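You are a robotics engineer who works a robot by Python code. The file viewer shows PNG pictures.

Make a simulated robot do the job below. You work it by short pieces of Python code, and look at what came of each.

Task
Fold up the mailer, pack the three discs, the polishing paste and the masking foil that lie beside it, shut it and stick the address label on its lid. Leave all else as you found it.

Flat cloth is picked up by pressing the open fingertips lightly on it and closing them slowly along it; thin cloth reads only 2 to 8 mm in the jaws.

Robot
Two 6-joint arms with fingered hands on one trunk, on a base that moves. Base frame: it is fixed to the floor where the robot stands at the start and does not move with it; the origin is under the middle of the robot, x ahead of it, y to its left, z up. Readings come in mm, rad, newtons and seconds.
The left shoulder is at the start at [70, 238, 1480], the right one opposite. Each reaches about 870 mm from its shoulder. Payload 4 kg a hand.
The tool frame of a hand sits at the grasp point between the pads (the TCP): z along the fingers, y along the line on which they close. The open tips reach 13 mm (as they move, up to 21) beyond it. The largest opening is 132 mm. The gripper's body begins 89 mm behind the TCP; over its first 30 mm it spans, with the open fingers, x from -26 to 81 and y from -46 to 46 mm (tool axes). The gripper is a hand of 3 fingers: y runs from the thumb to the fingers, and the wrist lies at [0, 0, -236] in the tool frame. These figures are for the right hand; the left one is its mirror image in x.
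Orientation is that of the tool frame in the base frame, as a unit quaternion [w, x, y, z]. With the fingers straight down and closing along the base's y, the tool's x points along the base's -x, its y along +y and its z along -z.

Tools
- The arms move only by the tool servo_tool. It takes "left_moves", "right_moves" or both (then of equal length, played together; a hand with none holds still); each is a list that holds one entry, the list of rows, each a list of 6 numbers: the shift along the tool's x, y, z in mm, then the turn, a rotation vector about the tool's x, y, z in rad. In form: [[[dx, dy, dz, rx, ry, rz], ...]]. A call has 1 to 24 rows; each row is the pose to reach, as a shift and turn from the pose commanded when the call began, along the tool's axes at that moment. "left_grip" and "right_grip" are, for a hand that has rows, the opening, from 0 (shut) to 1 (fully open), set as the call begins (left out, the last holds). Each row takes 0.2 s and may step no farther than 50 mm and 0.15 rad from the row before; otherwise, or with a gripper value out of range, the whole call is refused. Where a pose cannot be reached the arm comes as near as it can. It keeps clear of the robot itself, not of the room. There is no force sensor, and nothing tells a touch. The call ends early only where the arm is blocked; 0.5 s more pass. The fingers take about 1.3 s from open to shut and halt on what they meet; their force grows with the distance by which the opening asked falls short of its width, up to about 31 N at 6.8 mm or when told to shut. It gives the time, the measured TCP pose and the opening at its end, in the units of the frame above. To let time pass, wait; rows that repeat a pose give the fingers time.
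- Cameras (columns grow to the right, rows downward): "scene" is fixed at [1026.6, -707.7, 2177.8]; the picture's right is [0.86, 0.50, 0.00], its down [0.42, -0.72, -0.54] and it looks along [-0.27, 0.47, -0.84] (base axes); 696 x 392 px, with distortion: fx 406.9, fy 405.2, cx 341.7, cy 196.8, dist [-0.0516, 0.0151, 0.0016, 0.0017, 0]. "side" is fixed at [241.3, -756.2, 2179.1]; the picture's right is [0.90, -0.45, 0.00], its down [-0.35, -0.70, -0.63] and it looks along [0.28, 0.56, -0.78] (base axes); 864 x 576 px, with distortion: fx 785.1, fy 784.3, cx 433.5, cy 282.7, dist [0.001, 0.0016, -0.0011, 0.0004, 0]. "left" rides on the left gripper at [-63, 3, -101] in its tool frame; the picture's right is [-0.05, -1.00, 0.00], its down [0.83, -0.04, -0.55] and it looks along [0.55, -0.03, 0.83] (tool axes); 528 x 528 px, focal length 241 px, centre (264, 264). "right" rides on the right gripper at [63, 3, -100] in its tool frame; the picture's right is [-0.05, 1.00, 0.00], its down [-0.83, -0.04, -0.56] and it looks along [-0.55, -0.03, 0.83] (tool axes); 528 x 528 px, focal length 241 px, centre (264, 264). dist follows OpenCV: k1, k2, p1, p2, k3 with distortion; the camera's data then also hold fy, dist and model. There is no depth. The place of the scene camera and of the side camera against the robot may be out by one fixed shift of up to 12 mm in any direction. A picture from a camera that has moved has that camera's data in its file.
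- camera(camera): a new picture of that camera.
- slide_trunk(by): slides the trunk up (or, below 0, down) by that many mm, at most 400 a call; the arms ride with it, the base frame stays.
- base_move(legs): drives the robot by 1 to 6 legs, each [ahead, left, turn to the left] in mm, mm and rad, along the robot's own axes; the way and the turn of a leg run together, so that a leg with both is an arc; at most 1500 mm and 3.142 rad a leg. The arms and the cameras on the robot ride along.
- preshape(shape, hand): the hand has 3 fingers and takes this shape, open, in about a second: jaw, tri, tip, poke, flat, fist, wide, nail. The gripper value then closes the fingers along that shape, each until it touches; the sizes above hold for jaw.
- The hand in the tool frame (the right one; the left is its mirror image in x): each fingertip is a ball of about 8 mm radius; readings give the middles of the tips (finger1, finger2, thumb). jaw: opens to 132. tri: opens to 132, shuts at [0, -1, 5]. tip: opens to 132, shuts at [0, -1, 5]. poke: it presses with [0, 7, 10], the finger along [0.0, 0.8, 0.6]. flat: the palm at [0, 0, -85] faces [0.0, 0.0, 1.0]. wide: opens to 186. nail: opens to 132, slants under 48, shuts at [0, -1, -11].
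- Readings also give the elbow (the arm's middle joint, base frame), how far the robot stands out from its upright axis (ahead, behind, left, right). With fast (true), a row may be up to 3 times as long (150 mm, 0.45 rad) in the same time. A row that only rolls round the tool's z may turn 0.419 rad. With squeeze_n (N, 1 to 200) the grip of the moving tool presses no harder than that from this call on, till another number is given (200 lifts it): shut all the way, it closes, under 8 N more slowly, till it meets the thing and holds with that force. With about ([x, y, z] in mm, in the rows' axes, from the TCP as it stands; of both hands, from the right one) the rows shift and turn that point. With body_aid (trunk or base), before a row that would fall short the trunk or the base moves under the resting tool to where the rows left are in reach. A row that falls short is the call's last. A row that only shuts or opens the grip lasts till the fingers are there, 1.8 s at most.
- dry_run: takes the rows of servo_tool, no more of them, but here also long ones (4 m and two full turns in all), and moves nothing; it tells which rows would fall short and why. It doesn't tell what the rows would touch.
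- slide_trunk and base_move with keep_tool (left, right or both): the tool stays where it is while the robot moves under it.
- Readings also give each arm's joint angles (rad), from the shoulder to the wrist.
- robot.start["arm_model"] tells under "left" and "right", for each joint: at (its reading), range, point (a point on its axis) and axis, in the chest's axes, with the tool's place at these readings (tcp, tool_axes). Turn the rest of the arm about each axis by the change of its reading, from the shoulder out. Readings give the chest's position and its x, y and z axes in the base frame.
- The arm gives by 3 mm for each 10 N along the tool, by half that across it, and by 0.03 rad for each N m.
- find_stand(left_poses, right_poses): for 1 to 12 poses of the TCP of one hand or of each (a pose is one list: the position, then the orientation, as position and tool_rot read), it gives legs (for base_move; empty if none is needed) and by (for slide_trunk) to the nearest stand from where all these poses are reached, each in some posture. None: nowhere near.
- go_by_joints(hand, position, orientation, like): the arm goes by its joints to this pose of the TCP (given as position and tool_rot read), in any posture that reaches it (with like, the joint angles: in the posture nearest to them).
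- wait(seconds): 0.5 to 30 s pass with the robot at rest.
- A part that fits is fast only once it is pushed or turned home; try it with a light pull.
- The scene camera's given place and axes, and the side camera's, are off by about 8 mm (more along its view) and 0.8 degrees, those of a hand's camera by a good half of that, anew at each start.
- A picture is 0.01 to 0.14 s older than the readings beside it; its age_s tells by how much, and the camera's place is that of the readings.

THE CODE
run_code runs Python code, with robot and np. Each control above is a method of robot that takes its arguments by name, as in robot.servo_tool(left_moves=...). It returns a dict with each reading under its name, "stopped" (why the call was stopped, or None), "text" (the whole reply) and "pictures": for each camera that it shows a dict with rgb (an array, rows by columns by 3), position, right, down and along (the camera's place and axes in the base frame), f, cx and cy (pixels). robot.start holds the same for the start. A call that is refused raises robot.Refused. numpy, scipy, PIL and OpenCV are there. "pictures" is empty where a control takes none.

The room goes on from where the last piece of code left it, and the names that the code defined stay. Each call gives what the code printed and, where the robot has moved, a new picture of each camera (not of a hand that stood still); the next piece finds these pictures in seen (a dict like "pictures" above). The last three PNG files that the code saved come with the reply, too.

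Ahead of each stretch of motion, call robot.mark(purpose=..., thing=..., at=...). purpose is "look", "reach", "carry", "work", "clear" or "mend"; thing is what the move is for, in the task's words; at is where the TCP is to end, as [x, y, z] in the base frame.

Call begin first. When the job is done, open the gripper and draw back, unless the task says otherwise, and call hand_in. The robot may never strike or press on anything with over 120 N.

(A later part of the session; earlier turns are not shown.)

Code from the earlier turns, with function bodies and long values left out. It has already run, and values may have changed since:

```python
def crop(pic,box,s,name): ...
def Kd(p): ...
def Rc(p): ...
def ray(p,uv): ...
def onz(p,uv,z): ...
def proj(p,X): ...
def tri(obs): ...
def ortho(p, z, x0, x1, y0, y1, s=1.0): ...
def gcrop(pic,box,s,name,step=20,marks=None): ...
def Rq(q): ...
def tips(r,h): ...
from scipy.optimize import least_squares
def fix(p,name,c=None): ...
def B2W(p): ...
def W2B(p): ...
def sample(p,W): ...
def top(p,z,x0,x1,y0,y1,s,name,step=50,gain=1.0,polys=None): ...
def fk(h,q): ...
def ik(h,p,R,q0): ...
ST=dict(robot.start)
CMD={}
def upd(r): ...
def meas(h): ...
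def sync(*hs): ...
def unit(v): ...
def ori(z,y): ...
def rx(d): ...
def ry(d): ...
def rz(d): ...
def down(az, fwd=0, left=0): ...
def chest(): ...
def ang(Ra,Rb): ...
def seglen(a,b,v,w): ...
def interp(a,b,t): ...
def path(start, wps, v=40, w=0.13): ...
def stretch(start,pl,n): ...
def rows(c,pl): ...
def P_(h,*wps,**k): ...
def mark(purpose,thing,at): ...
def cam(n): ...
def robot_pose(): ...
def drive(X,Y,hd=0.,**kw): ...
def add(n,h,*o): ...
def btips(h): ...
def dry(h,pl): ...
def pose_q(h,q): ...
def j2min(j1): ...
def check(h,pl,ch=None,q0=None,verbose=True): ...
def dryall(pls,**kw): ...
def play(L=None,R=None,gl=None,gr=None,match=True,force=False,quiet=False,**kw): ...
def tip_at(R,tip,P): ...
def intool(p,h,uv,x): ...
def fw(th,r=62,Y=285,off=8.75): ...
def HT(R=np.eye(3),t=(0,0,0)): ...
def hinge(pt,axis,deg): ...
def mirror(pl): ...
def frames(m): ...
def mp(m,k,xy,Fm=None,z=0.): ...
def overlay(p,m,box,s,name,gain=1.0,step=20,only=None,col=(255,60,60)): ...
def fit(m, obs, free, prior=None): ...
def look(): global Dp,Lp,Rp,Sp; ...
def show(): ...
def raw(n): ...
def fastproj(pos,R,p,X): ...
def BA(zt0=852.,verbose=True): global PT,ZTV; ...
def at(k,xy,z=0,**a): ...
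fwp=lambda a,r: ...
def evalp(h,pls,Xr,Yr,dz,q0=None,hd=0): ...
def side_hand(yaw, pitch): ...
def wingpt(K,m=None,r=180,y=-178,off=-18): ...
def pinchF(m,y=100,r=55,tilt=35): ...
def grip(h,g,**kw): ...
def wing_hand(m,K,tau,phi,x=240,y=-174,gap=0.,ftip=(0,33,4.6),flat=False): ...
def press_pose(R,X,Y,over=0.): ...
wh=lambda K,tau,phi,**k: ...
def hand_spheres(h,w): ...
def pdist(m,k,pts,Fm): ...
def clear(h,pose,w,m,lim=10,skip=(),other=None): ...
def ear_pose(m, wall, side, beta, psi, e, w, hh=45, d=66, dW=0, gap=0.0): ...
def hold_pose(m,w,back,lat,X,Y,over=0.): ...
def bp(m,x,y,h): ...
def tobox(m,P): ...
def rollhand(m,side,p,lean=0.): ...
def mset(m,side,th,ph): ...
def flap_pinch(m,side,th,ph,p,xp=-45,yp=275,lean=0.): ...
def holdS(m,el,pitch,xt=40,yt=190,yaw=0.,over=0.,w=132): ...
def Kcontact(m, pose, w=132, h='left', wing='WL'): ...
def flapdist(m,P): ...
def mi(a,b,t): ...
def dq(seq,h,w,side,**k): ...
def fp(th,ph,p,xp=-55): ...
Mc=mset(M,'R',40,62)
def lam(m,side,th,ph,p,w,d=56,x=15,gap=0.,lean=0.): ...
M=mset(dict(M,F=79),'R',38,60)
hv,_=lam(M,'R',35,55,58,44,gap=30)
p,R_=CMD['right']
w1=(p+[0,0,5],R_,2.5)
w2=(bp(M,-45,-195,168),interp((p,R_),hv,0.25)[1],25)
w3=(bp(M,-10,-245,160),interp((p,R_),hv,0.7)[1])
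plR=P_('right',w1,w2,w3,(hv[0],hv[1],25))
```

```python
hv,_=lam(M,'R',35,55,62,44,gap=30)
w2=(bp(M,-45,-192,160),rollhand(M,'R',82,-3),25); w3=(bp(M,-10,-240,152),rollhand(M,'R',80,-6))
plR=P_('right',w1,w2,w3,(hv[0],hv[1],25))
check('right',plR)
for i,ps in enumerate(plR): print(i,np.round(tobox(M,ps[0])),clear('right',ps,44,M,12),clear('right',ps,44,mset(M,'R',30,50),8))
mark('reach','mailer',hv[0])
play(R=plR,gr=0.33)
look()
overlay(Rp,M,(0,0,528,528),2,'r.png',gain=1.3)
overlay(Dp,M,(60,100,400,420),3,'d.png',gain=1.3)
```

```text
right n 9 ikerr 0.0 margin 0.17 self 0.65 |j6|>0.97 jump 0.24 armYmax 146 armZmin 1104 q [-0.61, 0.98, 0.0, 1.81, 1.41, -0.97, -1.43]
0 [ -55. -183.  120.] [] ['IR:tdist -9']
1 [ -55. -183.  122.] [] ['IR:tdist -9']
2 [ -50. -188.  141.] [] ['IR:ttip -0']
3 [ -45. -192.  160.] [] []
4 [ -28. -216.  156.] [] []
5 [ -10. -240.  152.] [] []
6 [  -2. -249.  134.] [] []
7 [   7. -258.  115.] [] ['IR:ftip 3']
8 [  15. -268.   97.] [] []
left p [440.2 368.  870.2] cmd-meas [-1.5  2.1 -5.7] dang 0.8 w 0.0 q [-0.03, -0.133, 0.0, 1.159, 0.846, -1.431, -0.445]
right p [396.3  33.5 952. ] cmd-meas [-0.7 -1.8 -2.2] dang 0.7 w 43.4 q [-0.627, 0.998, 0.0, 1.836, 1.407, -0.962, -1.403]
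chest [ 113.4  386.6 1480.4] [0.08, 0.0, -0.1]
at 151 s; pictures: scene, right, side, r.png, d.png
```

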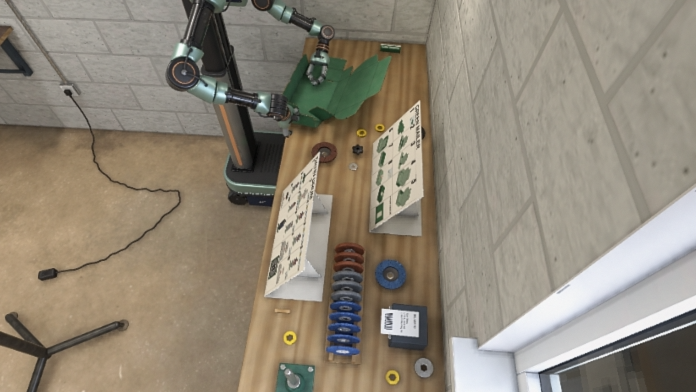

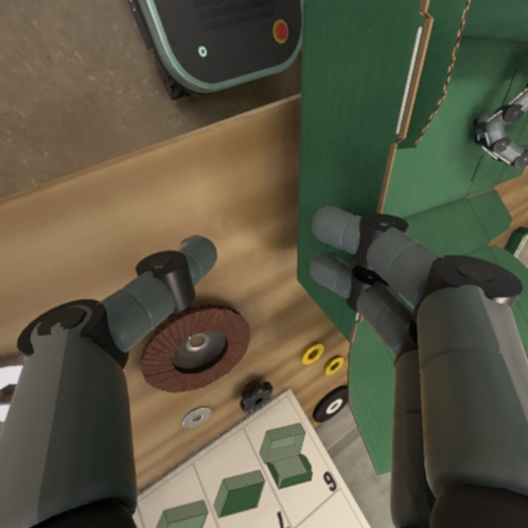

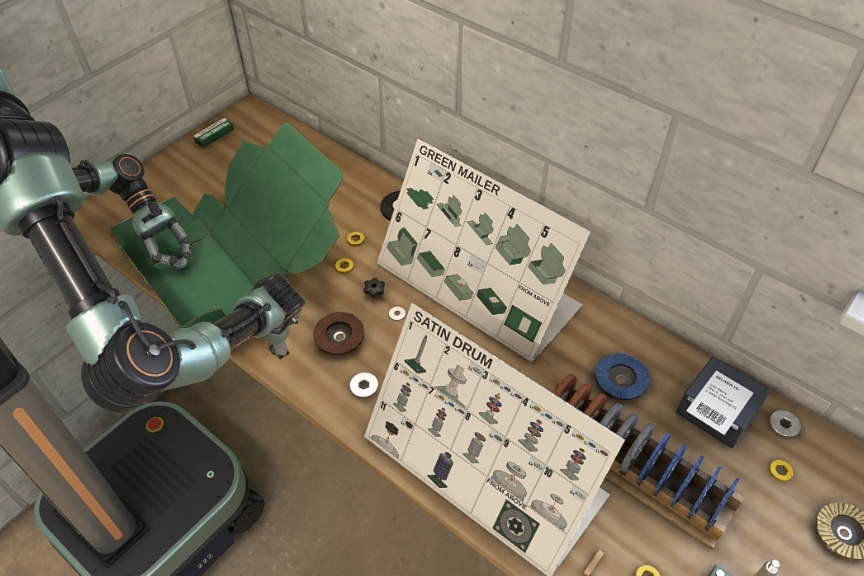

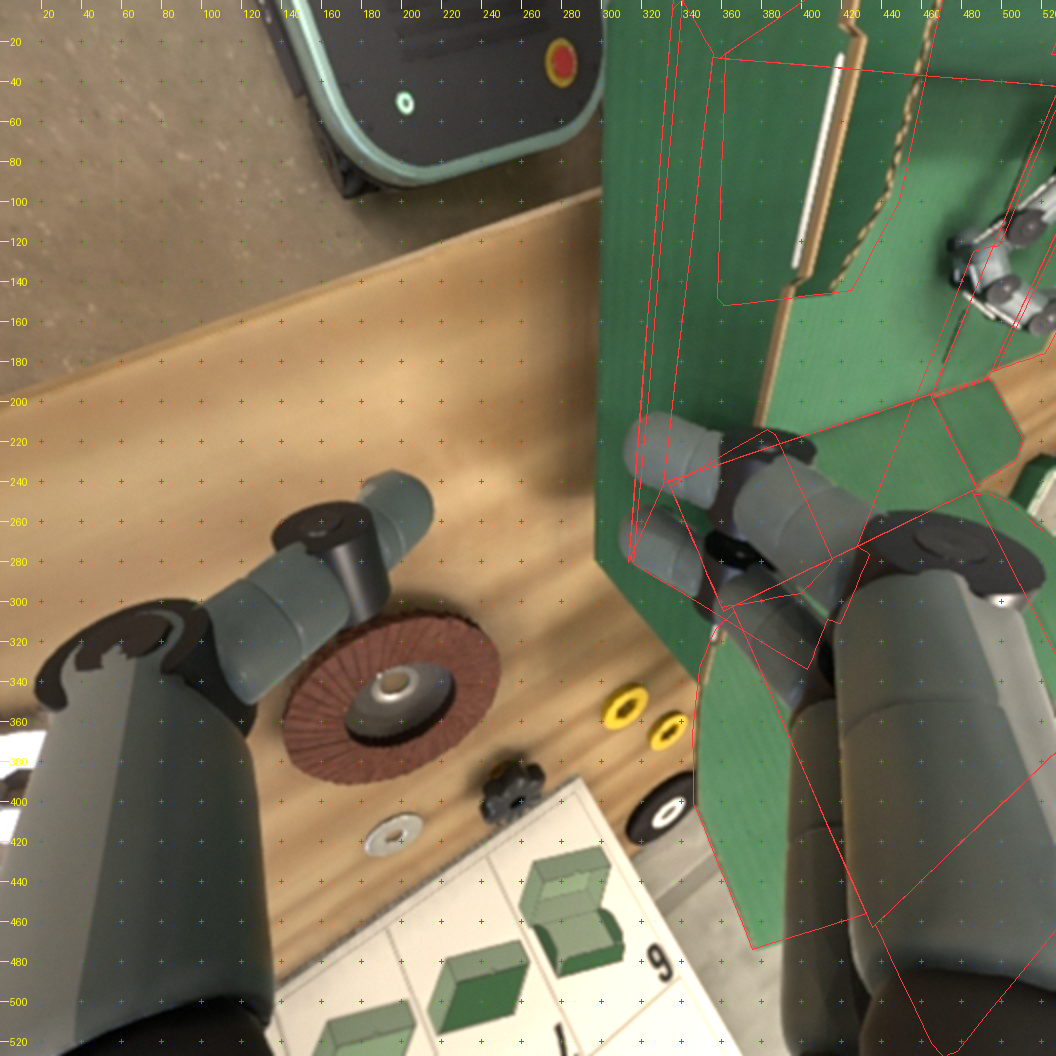

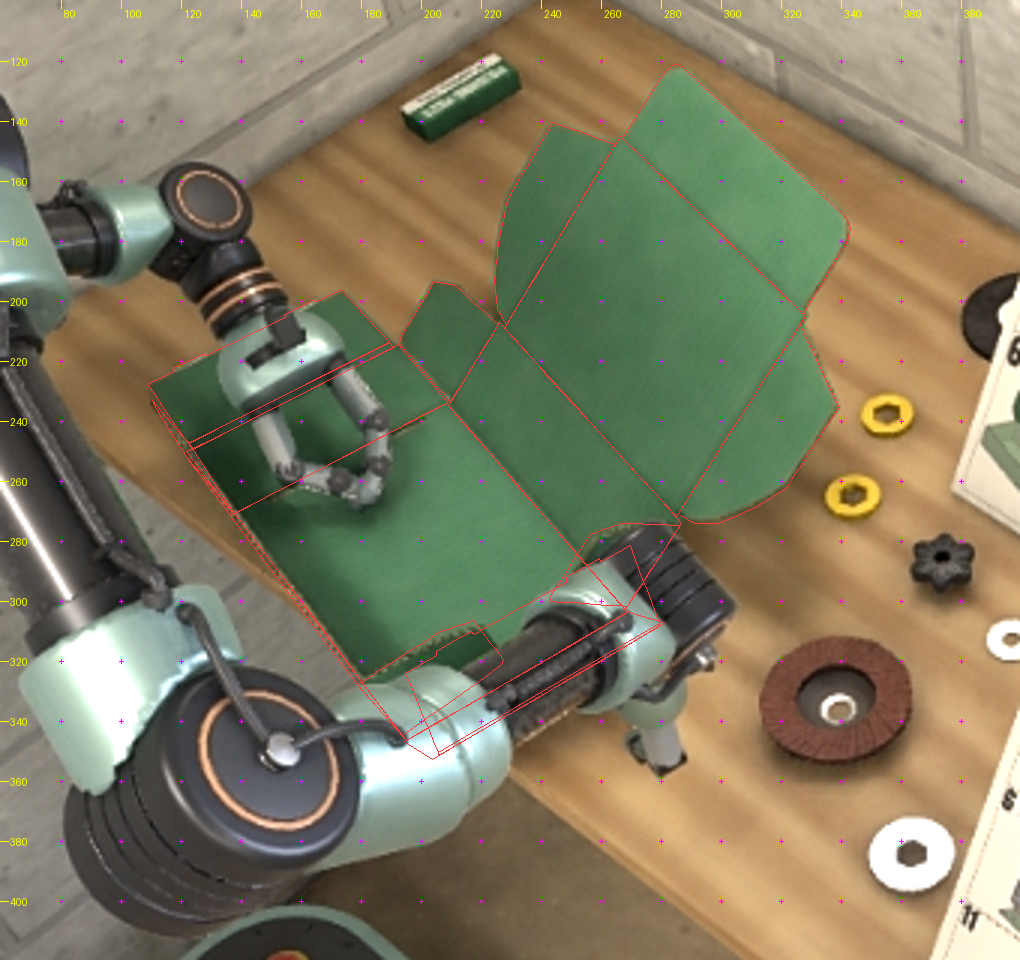

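```python
def fitS(m,side,obs,extra=()):
    def res(x):
        mm=mset(m,side,x[0],x[1]); mm.update(zip(extra,x[2:])); Fm=frames(mm); r=[]
        for p,k,xy,uv in obs: r+=list(proj(p,B2W(mp(mm,k,xy,Fm)))[0]-uv)
        return np.array(r)
    s=least_squares(res,[m['S'+side],m['sp'+side]+m['I'+side]]+[m[k] for k in extra],loss='soft_l1')
    mm=mset(m,side,*map(float,s.x[:2])); mm.update(zip(extra,map(float,s.x[2:]))); print(np.round(s.x,1),np.round(s.fun,1)); return mm
M=fitS(M,'R',[(Rp,'IR',(85,-217.5),(297,279)),(Rp,'IR',(83,-293.5),(351,341)),(Rp,'IR',(-35,-297),(403,138)),(Rp,'IR',(-60,-297),(429,18))])
print(clear('right',meas('right'),43,M,30))
M['eFL']=3
for xt,yt in [(45,185),(55,180),(50,175)]:
  for el in (10,15,20,25,52,56,60):
    ps=holdS(M,el,36,xt,yt,-3); kc=Kcontact(M,ps)
    print(xt,yt,el,kc,clear('left',ps,132,dict(M,K=max(43,kc[0] if kc else 43)),8),evalp('left',[ps],113,387,0)[0])
```

```text
[28.  51.9] [ 2.8 -1.7 -0.4  0.4  2.3 -9.1 -0.8 14.4]
['IR:fdist 10']
45 185 10 (np.float64(24.0), ('WL', 'ftip', array([198., 170.,  -6.]))) ['SL:ttip -2', 'bench:ttip 1'] e0 s0.25 q[0.57, 0.03, 0.35, 0.99, -1.33, -0.8] elb[382, 635, 1227]
45 185 15 (np.float64(33.0), ('WL', 'fdist', array([198., 170.,  -8.]))) ['SL:ttip -2', 'bench:ttip 2'] e0 s0.22 q[0.51, 0.02, 0.49, 0.97, -1.37, -0.82] elb[365, 633, 1214]
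45 185 20 (np.float64(44.0), ('WL', 'fmid', array([201., 177.,  -9.]))) ['SL:ttip -2', 'WL:fmid -1', 'bench:ttip 2'] e0 s0.21 q[0.46, 0.02, 0.59, 0.96, -1.39, -0.86] elb[353, 631, 1206]
45 185 25 (np.float64(51.0), ('WL', 'fmid', array([205., 179.,  -7.]))) ['SL:ttip -2', 'WL:fmid -1', 'bench:ttip 2'] e0 s0.19 q[0.42, 0.01, 0.67, 0.95, -1.41, -0.91] elb[342, 630, 1200]
45 185 52 (np.float64(85.0), ('WL', 'fprox', array([229., 193., -10.]))) ['SL:ttip -1', 'WL:fprox -1', 'bench:ttip 2'] e0 s0.14 q[0.26, -0.01, 0.99, 0.92, -1.5, -1.25] elb[295, 622, 1178]
45 185 56 (np.float64(89.0), ('WL', 'fprox', array([231., 190., -12.]))) ['SL:ttip -1', 'WL:fprox -1', 'bench:ttip 2'] e0 s0.14 q[0.24, -0.01, 1.03, 0.92, -1.51, -1.3] elb[288, 622, 1175]
45 185 60 (np.float64(92.0), ('WL', 'fprox', array([234., 187., -13.]))) ['SL:ttip -1', 'WL:fprox -1', 'bench:ttip 2'] e0 s0.14 q[0.22, -0.01, 1.07, 0.92, -1.51, -1.36] elb[282, 621, 1173]
55 180 10 (np.float64(27.0), ('WL', 'fdist', array([206., 179.,  -6.]))) ['SL:ttip -2', 'bench:ttip 1'] e3 s0.27 q[0.66, 0.02, 0.19, 1.0, -1.27, -0.86] elb[404, 631, 1246]
55 180 15 (np.float64(36.0), ('WL', 'fmid', array([208., 179.,  -9.]))) ['SL:ttip -2', 'bench:ttip 2'] e0 s0.25 q[0.6, 0.01, 0.32, 0.98, -1.32, -0.88] elb[390, 629, 1233]
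55 180 20 (np.float64(43.0), ('WL', 'fmid', array([210., 181.,  -8.]))) ['SL:ttip -2', 'WL:fmid -1', 'bench:ttip 2'] e0 s0.21 q[0.53, 0.01, 0.48, 0.96, -1.36, -0.9] elb[370, 628, 1218]
55 180 25 (np.float64(52.0), ('WL', 'fprox', array([215., 193.,  -5.]))) ['SL:ttip -2', 'WL:fprox -0', 'bench:ttip 2'] e0 s0.19 q[0.48, 0.0, 0.58, 0.95, -1.39, -0.94] elb[357, 626, 1209]
55 180 52 (np.float64(82.0), ('WL', 'fprox', array([231., 188., -12.]))) ['SL:ttip -1', 'WL:fprox -1', 'bench:ttip 2'] e0 s0.13 q[0.29, -0.02, 0.94, 0.91, -1.48, -1.25] elb[305, 618, 1182]
55 180 56 (np.float64(85.0), ('WL', 'fprox', array([236., 197.,  -8.]))) ['SL:ttip -1', 'WL:fprox -2', 'bench:ttip 2'] e0 s0.12 q[0.27, -0.03, 0.98, 0.91, -1.49, -1.31] elb[299, 617, 1179]
55 180 60 (np.float64(89.0), ('WL', 'fprox', array([237., 195., -11.]))) ['SL:ttip -1', 'WL:fprox -1', 'bench:ttip 2'] e0 s0.12 q[0.25, -0.03, 1.02, 0.9, -1.5, -1.37] elb[292, 617, 1177]
50 175 10 (np.float64(30.0), ('WL', 'fmid', array([202., 182.,  -4.]))) ['SL:ttip -2', 'bench:ttip 1'] e0 s0.25 q[0.63, 0.01, 0.25, 0.99, -1.29, -0.83] elb[396, 629, 1238]
50 175 15 (np.float64(38.0), ('WL', 'fmid', array([203., 174., -10.]))) ['SL:ttip -2', 'WL:fmid 7', 'bench:ttip 2'] e0 s0.22 q[0.53, 0.0, 0.45, 0.97, -1.35, -0.83] elb[372, 627, 1219]
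50 175 20 (np.float64(45.0), ('WL', 'fmid', array([206., 176.,  -8.]))) ['SL:ttip -1', 'WL:fmid -2', 'bench:ttip 2'] e0 s0.19 q[0.48, -0.0, 0.56, 0.95, -1.37, -0.87] elb[358, 625, 1209]
50 175 25 (np.float64(56.0), ('WL', 'fprox', array([211., 188., -10.]))) ['SL:ttip -1', 'WL:fprox -0', 'bench:ttip 2'] e0 s0.18 q[0.44, -0.01, 0.64, 0.94, -1.4, -0.91] elb[347, 624, 1203]
50 175 52 (np.float64(85.0), ('WL', 'fprox', array([232., 195., -10.]))) ['SL:ttip -1', 'WL:fprox -0', 'bench:ttip 2'] e0 s0.12 q[0.27, -0.03, 0.97, 0.9, -1.48, -1.24] elb[298, 616, 1179]
50 175 56 (np.float64(88.0), ('WL', 'fprox', array([235., 192., -11.]))) ['SL:ttip -1', 'WL:fprox -2', 'bench:ttip 2'] e0 s0.12 q[0.25, -0.03, 1.01, 0.9, -1.49, -1.3] elb[292, 615, 1177]
50 175 60 (np.float64(91.0), ('WL', 'fprox', array([237., 190., -12.]))) ['SL:ttip -1', 'WL:fprox -2', 'bench:ttip 2'] e0 s0.11 q[0.23, -0.04, 1.05, 0.9, -1.5, -1.36] elb[285, 614, 1174]
at 151 s; pictures: none, as the robot has not moved
```

```python
HS=lambda el,over=0.,pitch=36: holdS(M,el,pitch,45,185,-3,over)
s0=HS(13); print(np.round(tobox(M,s0[0])))
RA=HS(8,pitch=48)[1]
p,R_=CMD['left']
l1=P_('left',(p+[0,0,10],None,10),(p+[0,4,28],None,20))
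l2=path(l1[-1],[(bp(M,5,150,52),interp((p,R_),(p,RA),0.5)[1],30),(bp(M,35,215,60),RA,30),(bp(M,119,220,60),RA,30),(s0[0]+[0,6,14],s0[1],22),(s0[0]+[0,0,3],s0[1],12),(HS(13,6.5)[0],s0[1],6)])
check('left',l1+l2)
for i,ps in enumerate(l2):
    w=min(132,20*(i)); print(i,np.round(tobox(M,ps[0])),clear('left',ps,w,M,14),clear('left',ps,132,M,8))
print(dryall({'left':l1+l2}))
```

```text
[118. 182.  25.]
left n 17 ikerr 2.0 margin 0.15 self 0.02 |j6|>1.28 jump 0.25 armYmax 722 armZmin 952 q [0.65, 0.02, 0.0, 0.19, 1.01, -1.28, -0.93]
0 [ -6. 101.  44.] [] ['F:ttip 7']
1 [ -0. 126.  48.] [] []
2 [  5. 150.  52.] [] []
3 [ 15. 172.  55.] [] []
4 [ 25. 193.  57.] [] []
5 [ 35. 215.  60.] [] []
6 [ 63. 217.  60.] ['eKL:ftip 5'] ['eKL:ftip 7']
7 [ 91. 218.  60.] [] []
8 [119. 220.  60.] [] []
9 [118. 204.  49.] [] []
10 [117. 188.  39.] ['SL:ttip 12', 'WL:fmid 8'] []
11 [118. 185.  33.] ['SL:ttip 7', 'WL:fmid 10', 'bench:ttip 10'] ['SL:ttip 7']
12 [118. 182.  28.] ['SL:ttip 1', 'WL:fmid 13', 'bench:ttip 4'] ['SL:ttip 1', 'bench:ttip 4']
13 [118. 182.  23.] ['SL:ttip -4', 'spL:tmid 10', 'IL:tmid 12', 'bench:ttip -0'] ['SL:ttip -4', 'bench:ttip -0']
14 [118. 182.  18.] ['SL:ttip -8', 'spL:tmid 5', 'IL:tmid 8', 'bench:ttip -5'] ['SL:ttip -8', 'spL:tmid 5', 'bench:ttip -5']
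every row is in reach
left fingertips at the last pose, as now bent (base frame): [[349.0, 642.0, 878.0], [346.0, 658.0, 860.0], [352.0, 651.0, 870.0]]
at 151 s; pictures: scene, side
```

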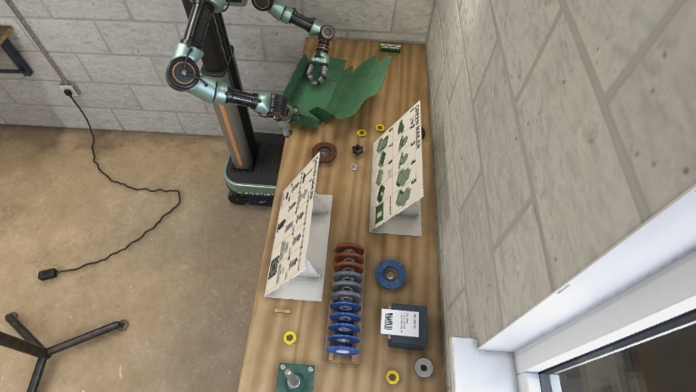

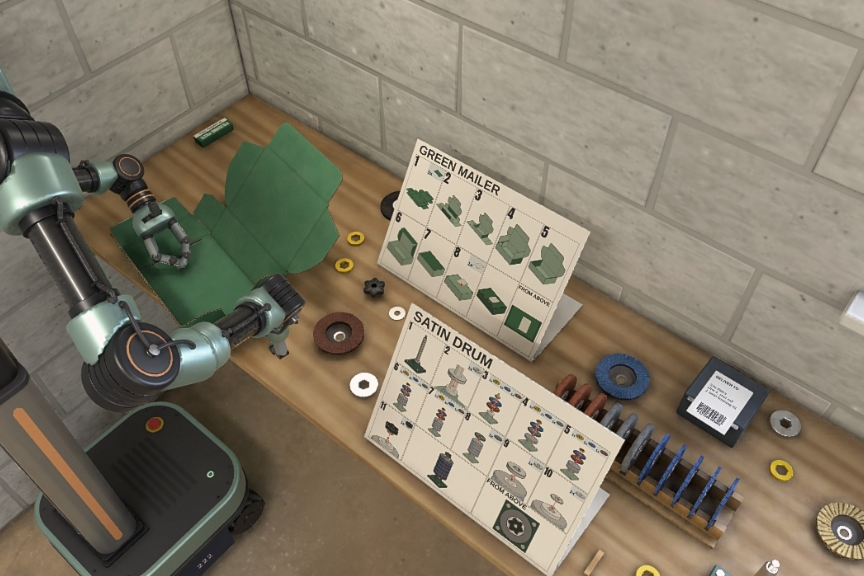

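```python
s0=HS(14,pitch=42)
l2=path(l1[-1],[(bp(M,5,150,55),interp((p,R_),(p,RA),0.5)[1],30),(bp(M,35,218,68),RA,30),(bp(M,119,222,66),RA,30),(s0[0]+[0,8,16],s0[1],22),(s0[0]+[0,0,6],s0[1],12)])
check('left',l1+l2)
for i,ps in enumerate(l2): print(i,np.round(tobox(M,ps[0])),clear('left',ps,132,M,12))
mark('reach','mailer',s0[0])
play(L=l1,quiet=True)
play(L=l2,gl=1.0)
look()
overlay(Lp,M,(0,0,528,528),2,'l.png',gain=1.3)
overlay(Dp,M,(60,100,400,420),3,'d.png',gain=1.3)
print(ST['left_fingertips'],[np.round(tobox(M,t)) for t in btips('left')])
```

```text
left n 15 ikerr 0.0 margin 0.27 self 0.02 |j6|>1.39 jump 0.15 armYmax 725 armZmin 952 q [0.42, -0.0, 0.0, 0.72, 0.84, -1.39, -0.66]
0 [ -6. 101.  45.] ['F:ttip 7']
1 [ -0. 126.  50.] []
2 [  5. 150.  55.] []
3 [ 15. 173.  59.] []
4 [ 25. 195.  64.] []
5 [ 35. 218.  68.] []
6 [ 63. 219.  67.] []
7 [ 91. 221.  67.] []
8 [119. 222.  66.] []
9 [118. 205.  53.] ['WL:fdist 12']
10 [117. 187.  41.] ['WL:fmid 3']
11 [117. 184.  36.] ['SL:ttip 9', 'WL:fmid 4']
12 [118. 180.  31.] ['SL:ttip 4', 'WL:fmid 6', 'bench:ttip 7']
left p [584.5 449.4 882. ] cmd-meas [ 1.6 -0.2  1.8] dang 0.2 w 131.6 q [0.386, -0.002, 0.0, 0.771, 0.845, -1.403, -0.651]
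right p [396.1  33.6 951.5] cmd-meas [-0.5 -1.9 -1.7] dang 0.3 w 43.4 q [-0.637, 1.007, 0.0, 1.838, 1.417, -0.944, -1.41]
chest [ 117.5  387.2 1479. ] [0.06, 0.09, -0.1]
[[-11.9, 74.2, 4.7], [11.8, 72.7, 6.3], [-0.7, -74.3, 3.9]] [array([187., 160.,  48.]), array([190., 175.,  30.]), array([ 44., 184.,  13.])]
at 156 s; pictures: scene, left, side, l.png, d.png
```

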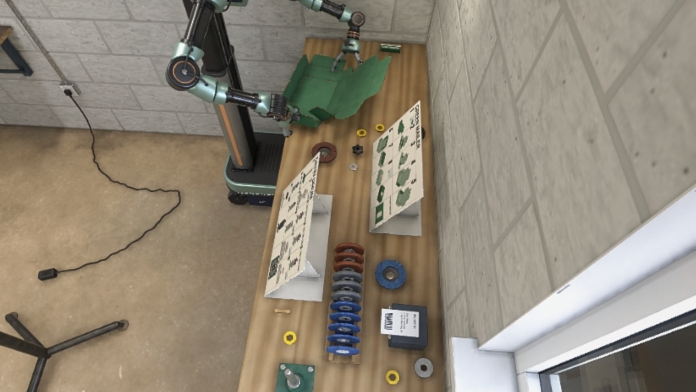

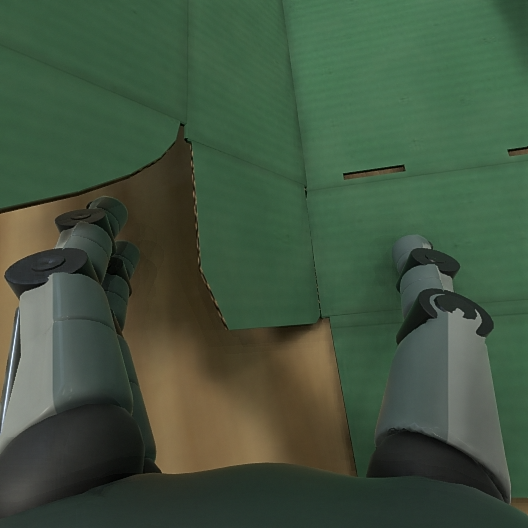

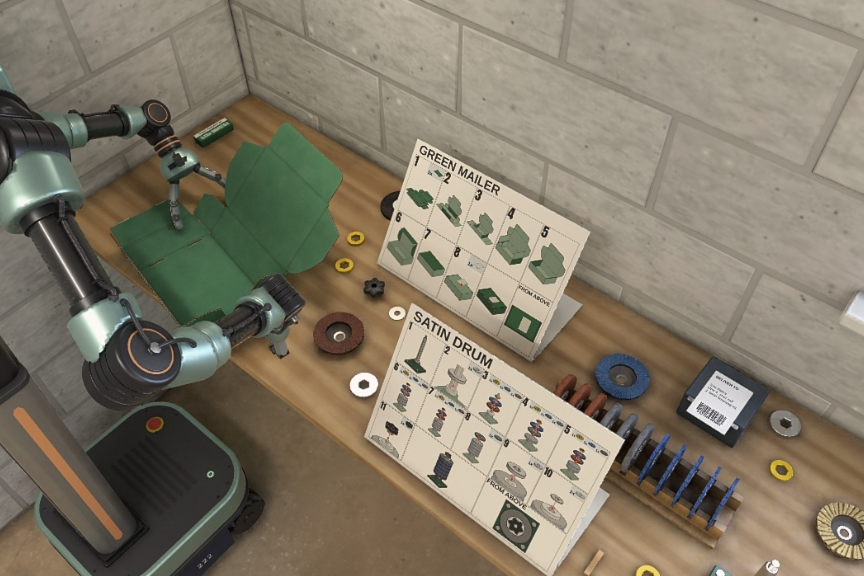

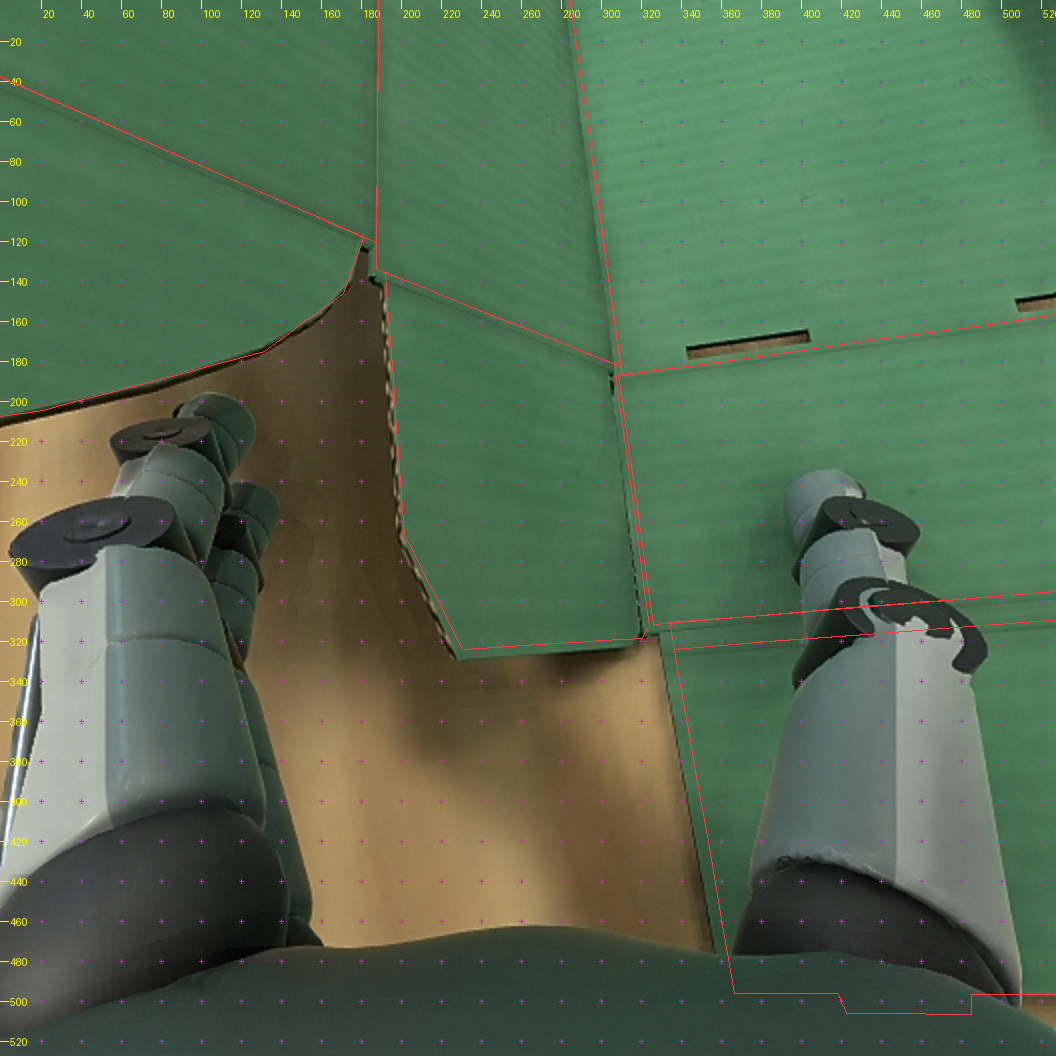

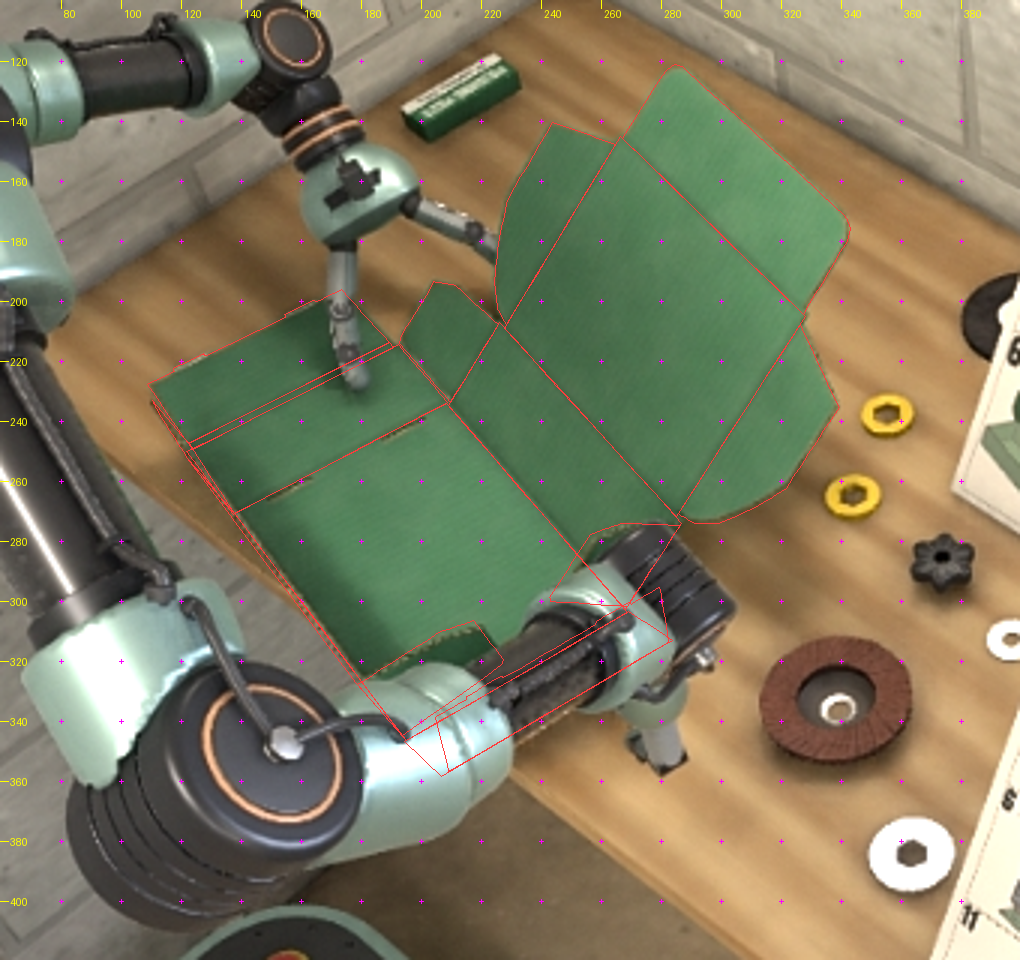

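```python
def HS2(el,over=8.,pitch=None):
    pitch=pitch if pitch is not None else np.interp(el,[14,45],[42,37])
    return holdS(M,el,pitch,45-8*np.radians(el-14)*0.8,185,-3,over)
plL=P_('left',(HS2(14,1)[0],HS2(14)[1],6),(HS2(14)[0],HS2(14)[1],4),*[HS2(e) for e in (19,25,31,37,42,46,49)])
mark('work','mailer',plL[-1][0])
play(L=plL)
look()
Mc=dict(M,K=83)
overlay(Lp,Mc,(0,0,528,528),2,'l.png',gain=1.3)
overlay(Rp,Mc,(0,0,528,528),2,'r.png',gain=1.3)
overlay(Dp,Mc,(60,80,400,400),3,'d.png',gain=1.3)
print(ST['left_fingertips'],[np.round(tobox(M,t)) for t in btips('left')])
```

```text
left p [554.7 433.3 909. ] cmd-meas [ 1.  -1.3 -7.8] dang 2.8 w 131.7 q [0.269, -0.012, 0.0, 0.986, 0.887, -1.51, -1.147]
right p [393.6  32.9 952.8] cmd-meas [ 2.  -1.2 -3. ] dang 0.1 w 43.4 q [-0.634, 1.002, 0.0, 1.834, 1.415, -0.948, -1.41]
chest [ 112.2  387.7 1478.8] [0.06, -0.07, -0.1]
[[-11.9, 74.2, 4.7], [11.8, 72.7, 6.3], [-0.4, -71.9, 4.7]] [array([135., 117., 102.]), array([150., 127.,  87.]), array([ 39., 184.,  13.])]
at 158 s; pictures: scene, left, side, l.png, r.png, d.png
```

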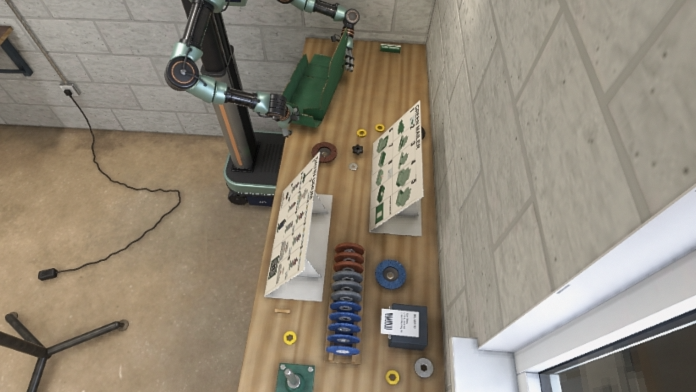

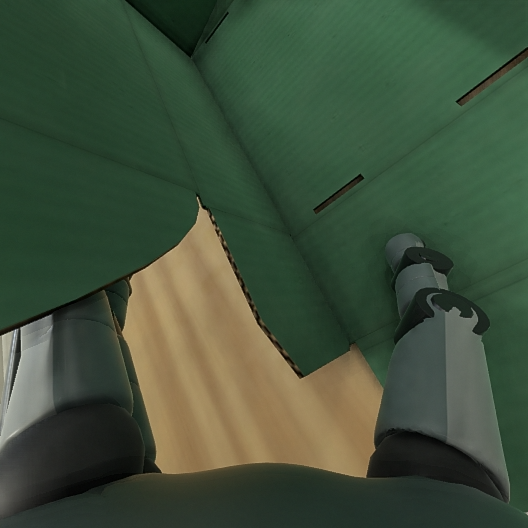

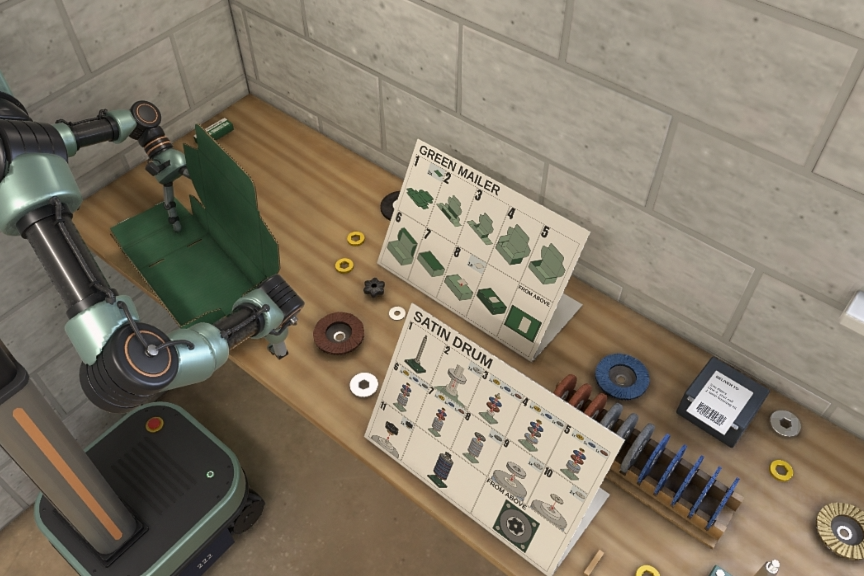

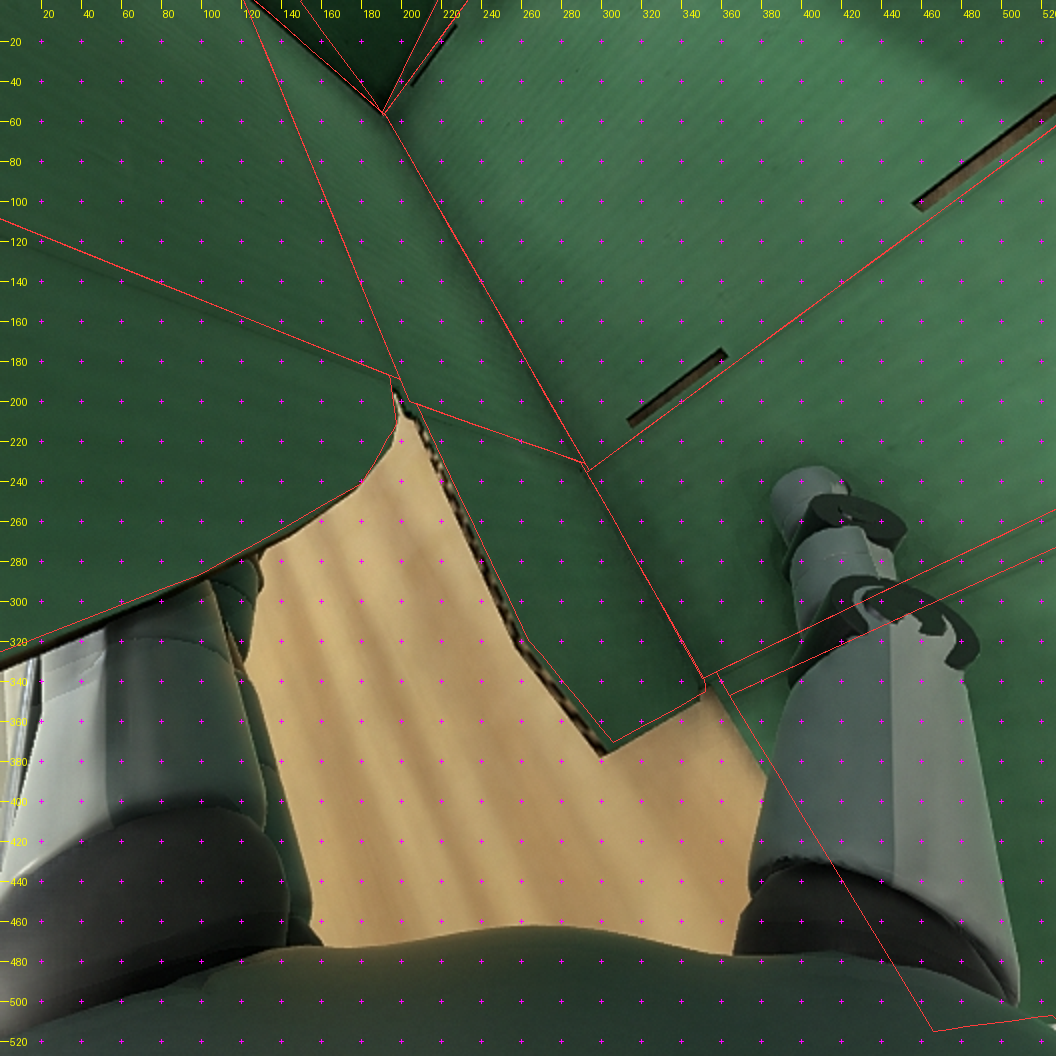

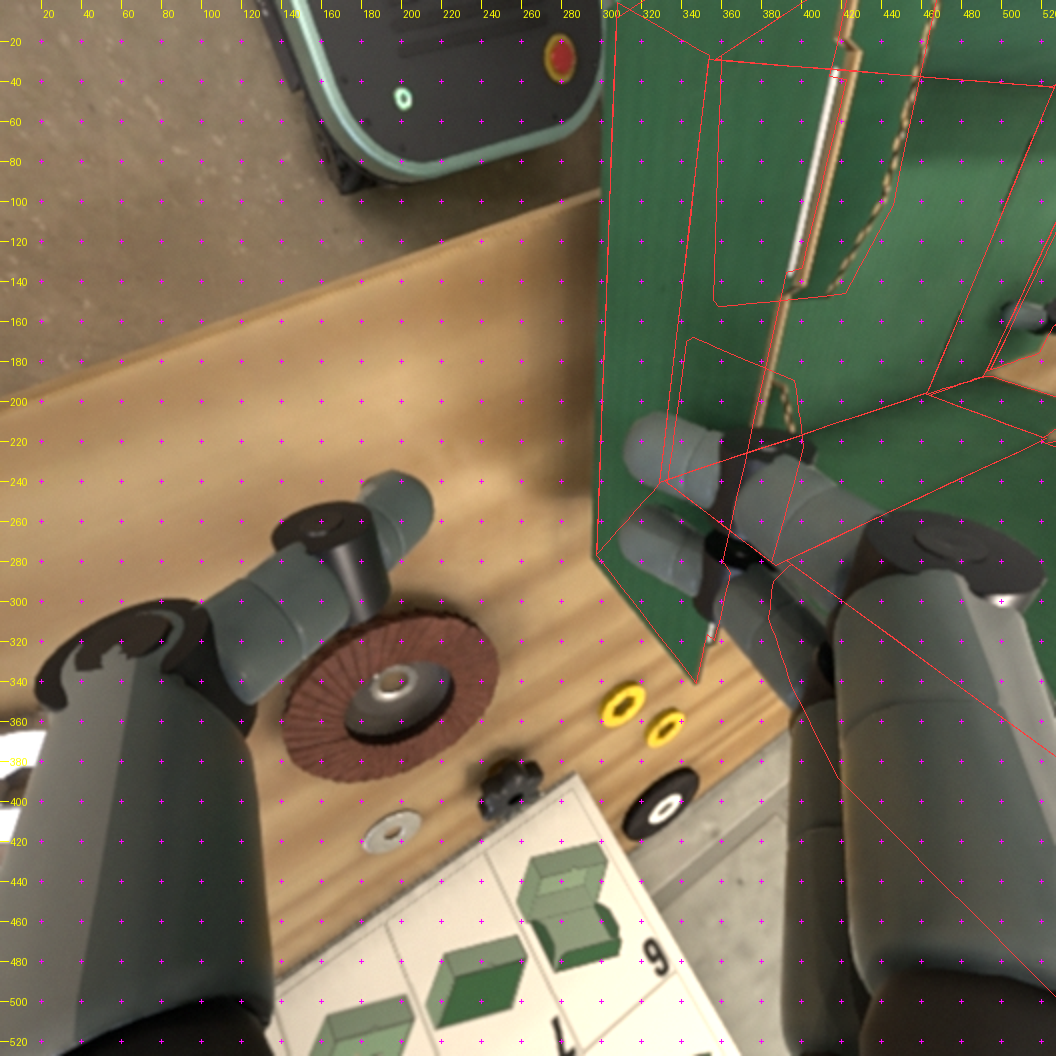

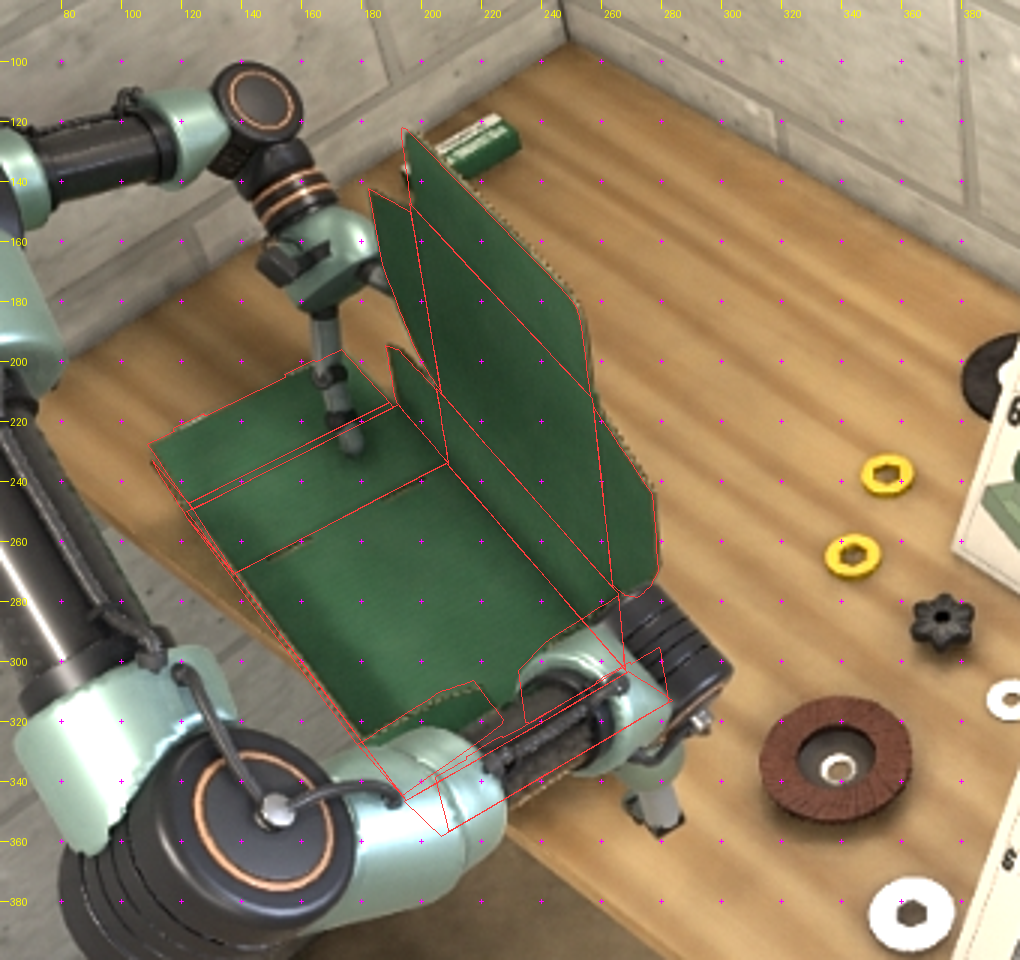

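```python
M['K']=87.
LO=('left',meas('left'),132)
def LM(th,ph,p,w,d=56,x=18,gap=0.): return lam(M,'R',th,ph,p,w,d=d,x=x,gap=gap,lean=4)
A=[(28,52,62),(38,55,61),(48,58,60),(58,61,59),(68,65,58),(78,70,57),(85,77,56),(89,86,57),(89,96,58),(89,106,61)]
Bq=[((89,114,65),62),((89,122,69),62),((89,131,73),46),((89,140,77),46),((89,149,81),30),((89,158,84),30),((90,168,87),14),((90,178,89),12)]
pls=[]
for a,w in [(a,76) for a in A]+Bq:
    ps,mm=LM(*a,w); pls.append(ps)
    b=w/2+8; T=tobox(M,ps[0]+ps[1]@np.array([0,-b-1,4])); Fq=tobox(M,ps[0]+ps[1]@np.array([0,b,4.6]))
    print(a,w,'F',np.round(Fq[1:]),'T',np.round(T[1:]),clear('right',ps,w,mm,8),evalp('right',[ps],112,388,0)[0][:10])
```

```text
(28, 52, 62) 76 F [-224.   96.] T [-307.   53.] ['IR:ftip -0'] e0 s1.07 q
(38, 55, 61) 76 F [-203.  111.] T [-285.   66.] ['IR:ftip -0'] e0 s1.07 q
(48, 58, 60) 76 F [-180.  121.] T [-261.   75.] ['IR:ftip -0'] e0 s1.03 q
(58, 61, 59) 76 F [-155.  127.] T [-235.   79.] ['IR:ftip -1'] e0 s0.95 q
(68, 65, 58) 76 F [-129.  127.] T [-208.   78.] ['IR:ftip -1'] e0 s0.84 q
(78, 70, 57) 76 F [-103.  120.] T [-182.   70.] ['IR:ftip -1'] e0 s0.71 q
(85, 77, 56) 76 F [-85. 110.] T [-162.   58.] ['IR:ftip -1'] e0 s0.61 q
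(89, 86, 57) 76 F [-74.  97.] T [-153.   47.] ['eKR:ttip 5', 'IR:ftip -1'] e0 s0.54 q
(89, 96, 58) 76 F [-72.  87.] T [-151.   38.] ['eKR:ttip 4', 'SR:ttip 8', 'IR:ftip -0'] e0 s0.50 q
(89, 106, 61) 76 F [-72.  77.] T [-153.   32.] ['eKR:ttip 6', 'IR:ftip -0'] e0 s0.46 q
(89, 114, 65) 62 F [-73.  69.] T [-145.   36.] ['eKR:ttip -3', 'SR:ttip 1', 'IR:ftip -0'] e0 s0.39 q
(89, 122, 69) 62 F [-75.  61.] T [-149.   33.] ['eKR:ttip 1', 'SR:ttip 6', 'IR:ftip -0'] e0 s0.35 q
(89, 131, 73) 46 F [-79.  52.] T [-139.   34.] ['eKR:ttip -8', 'SR:ttip -4', 'IR:ftip -0'] e0 s0.27 q
(89, 140, 77) 46 F [-84.  44.] T [-145.   31.] ['eKR:ttip -2', 'SR:ttip 2', 'IR:ftip -0'] e0 s0.23 q
(89, 149, 81) 30 F [-90.  37.] T [-136.   31.] ['eKR:ttip -7', 'SR:ttip -7', 'IR:ftip -0'] e0 s0.16 q
(89, 158, 84) 30 F [-97.  32.] T [-143.   27.] ['eKR:ttip -4', 'SR:ttip 0', 'IR:ftip -0'] e0 s0.14 q
(90, 168, 87) 14 F [-105.   26.] T [-136.   25.] ['eKR:tdist -7', 'SR:ttip -7', 'IR:ftip -0'] e0 s0.09 q
(90, 178, 89) 12 F [-114.   22.] T [-143.   23.] ['eKR:ttip -4', 'SR:ttip 1', 'IR:ftip 0'] e0 s0.09 q
at 158 s; pictures: none, as the robot has not moved
```

```python
plR=P_('right',*[LM(*a,76)[0] for a in A[:9]])
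plL=[HS2(52),HS2(54)]
print(len(plR))
mark('work','mailer',plR[-1][0])
play(L=plL,R=plR,gr=76/132,match=False)
look()
Mc=mset(M,'R',89,96)
overlay(Lp,Mc,(0,0,528,264),2,'l.png',gain=1.8)
overlay(Rp,Mc,(0,0,528,528),2,'r.png',gain=1.5)
overlay(Dp,Mc,(60,80,400,400),3,'d.png',gain=1.3)
print(ST['right_fingertips'],[np.round(tobox(M,t)) for t in btips('right')])
```

```text
9
left p [553.6 437.  915.7] cmd-meas [ -3.8  -6.5 -11.2] dang 2.8 w 131.8 q [0.241, -0.021, 0.0, 1.061, 0.853, -1.527, -1.211]
right p [427.2 183.7 920.7] cmd-meas [ 1.8 -1.7 -1.1] dang 0.6 w 62.8 q [-0.445, 0.353, 0.0, 1.892, 0.85, -1.227, -1.368]
chest [ 112.7  390.1 1478.7] [-0.04, -0.06, -0.05]
[[12.4, 46.0, 4.6], [-12.9, 46.9, 4.7], [0.1, -32.4, 4.0]] [array([  4., -70.,  87.]), array([ 29., -70.,  89.]), array([  16., -138.,   47.])]
at 161 s; pictures: scene, right, left, side, l.png, r.png, d.png
```

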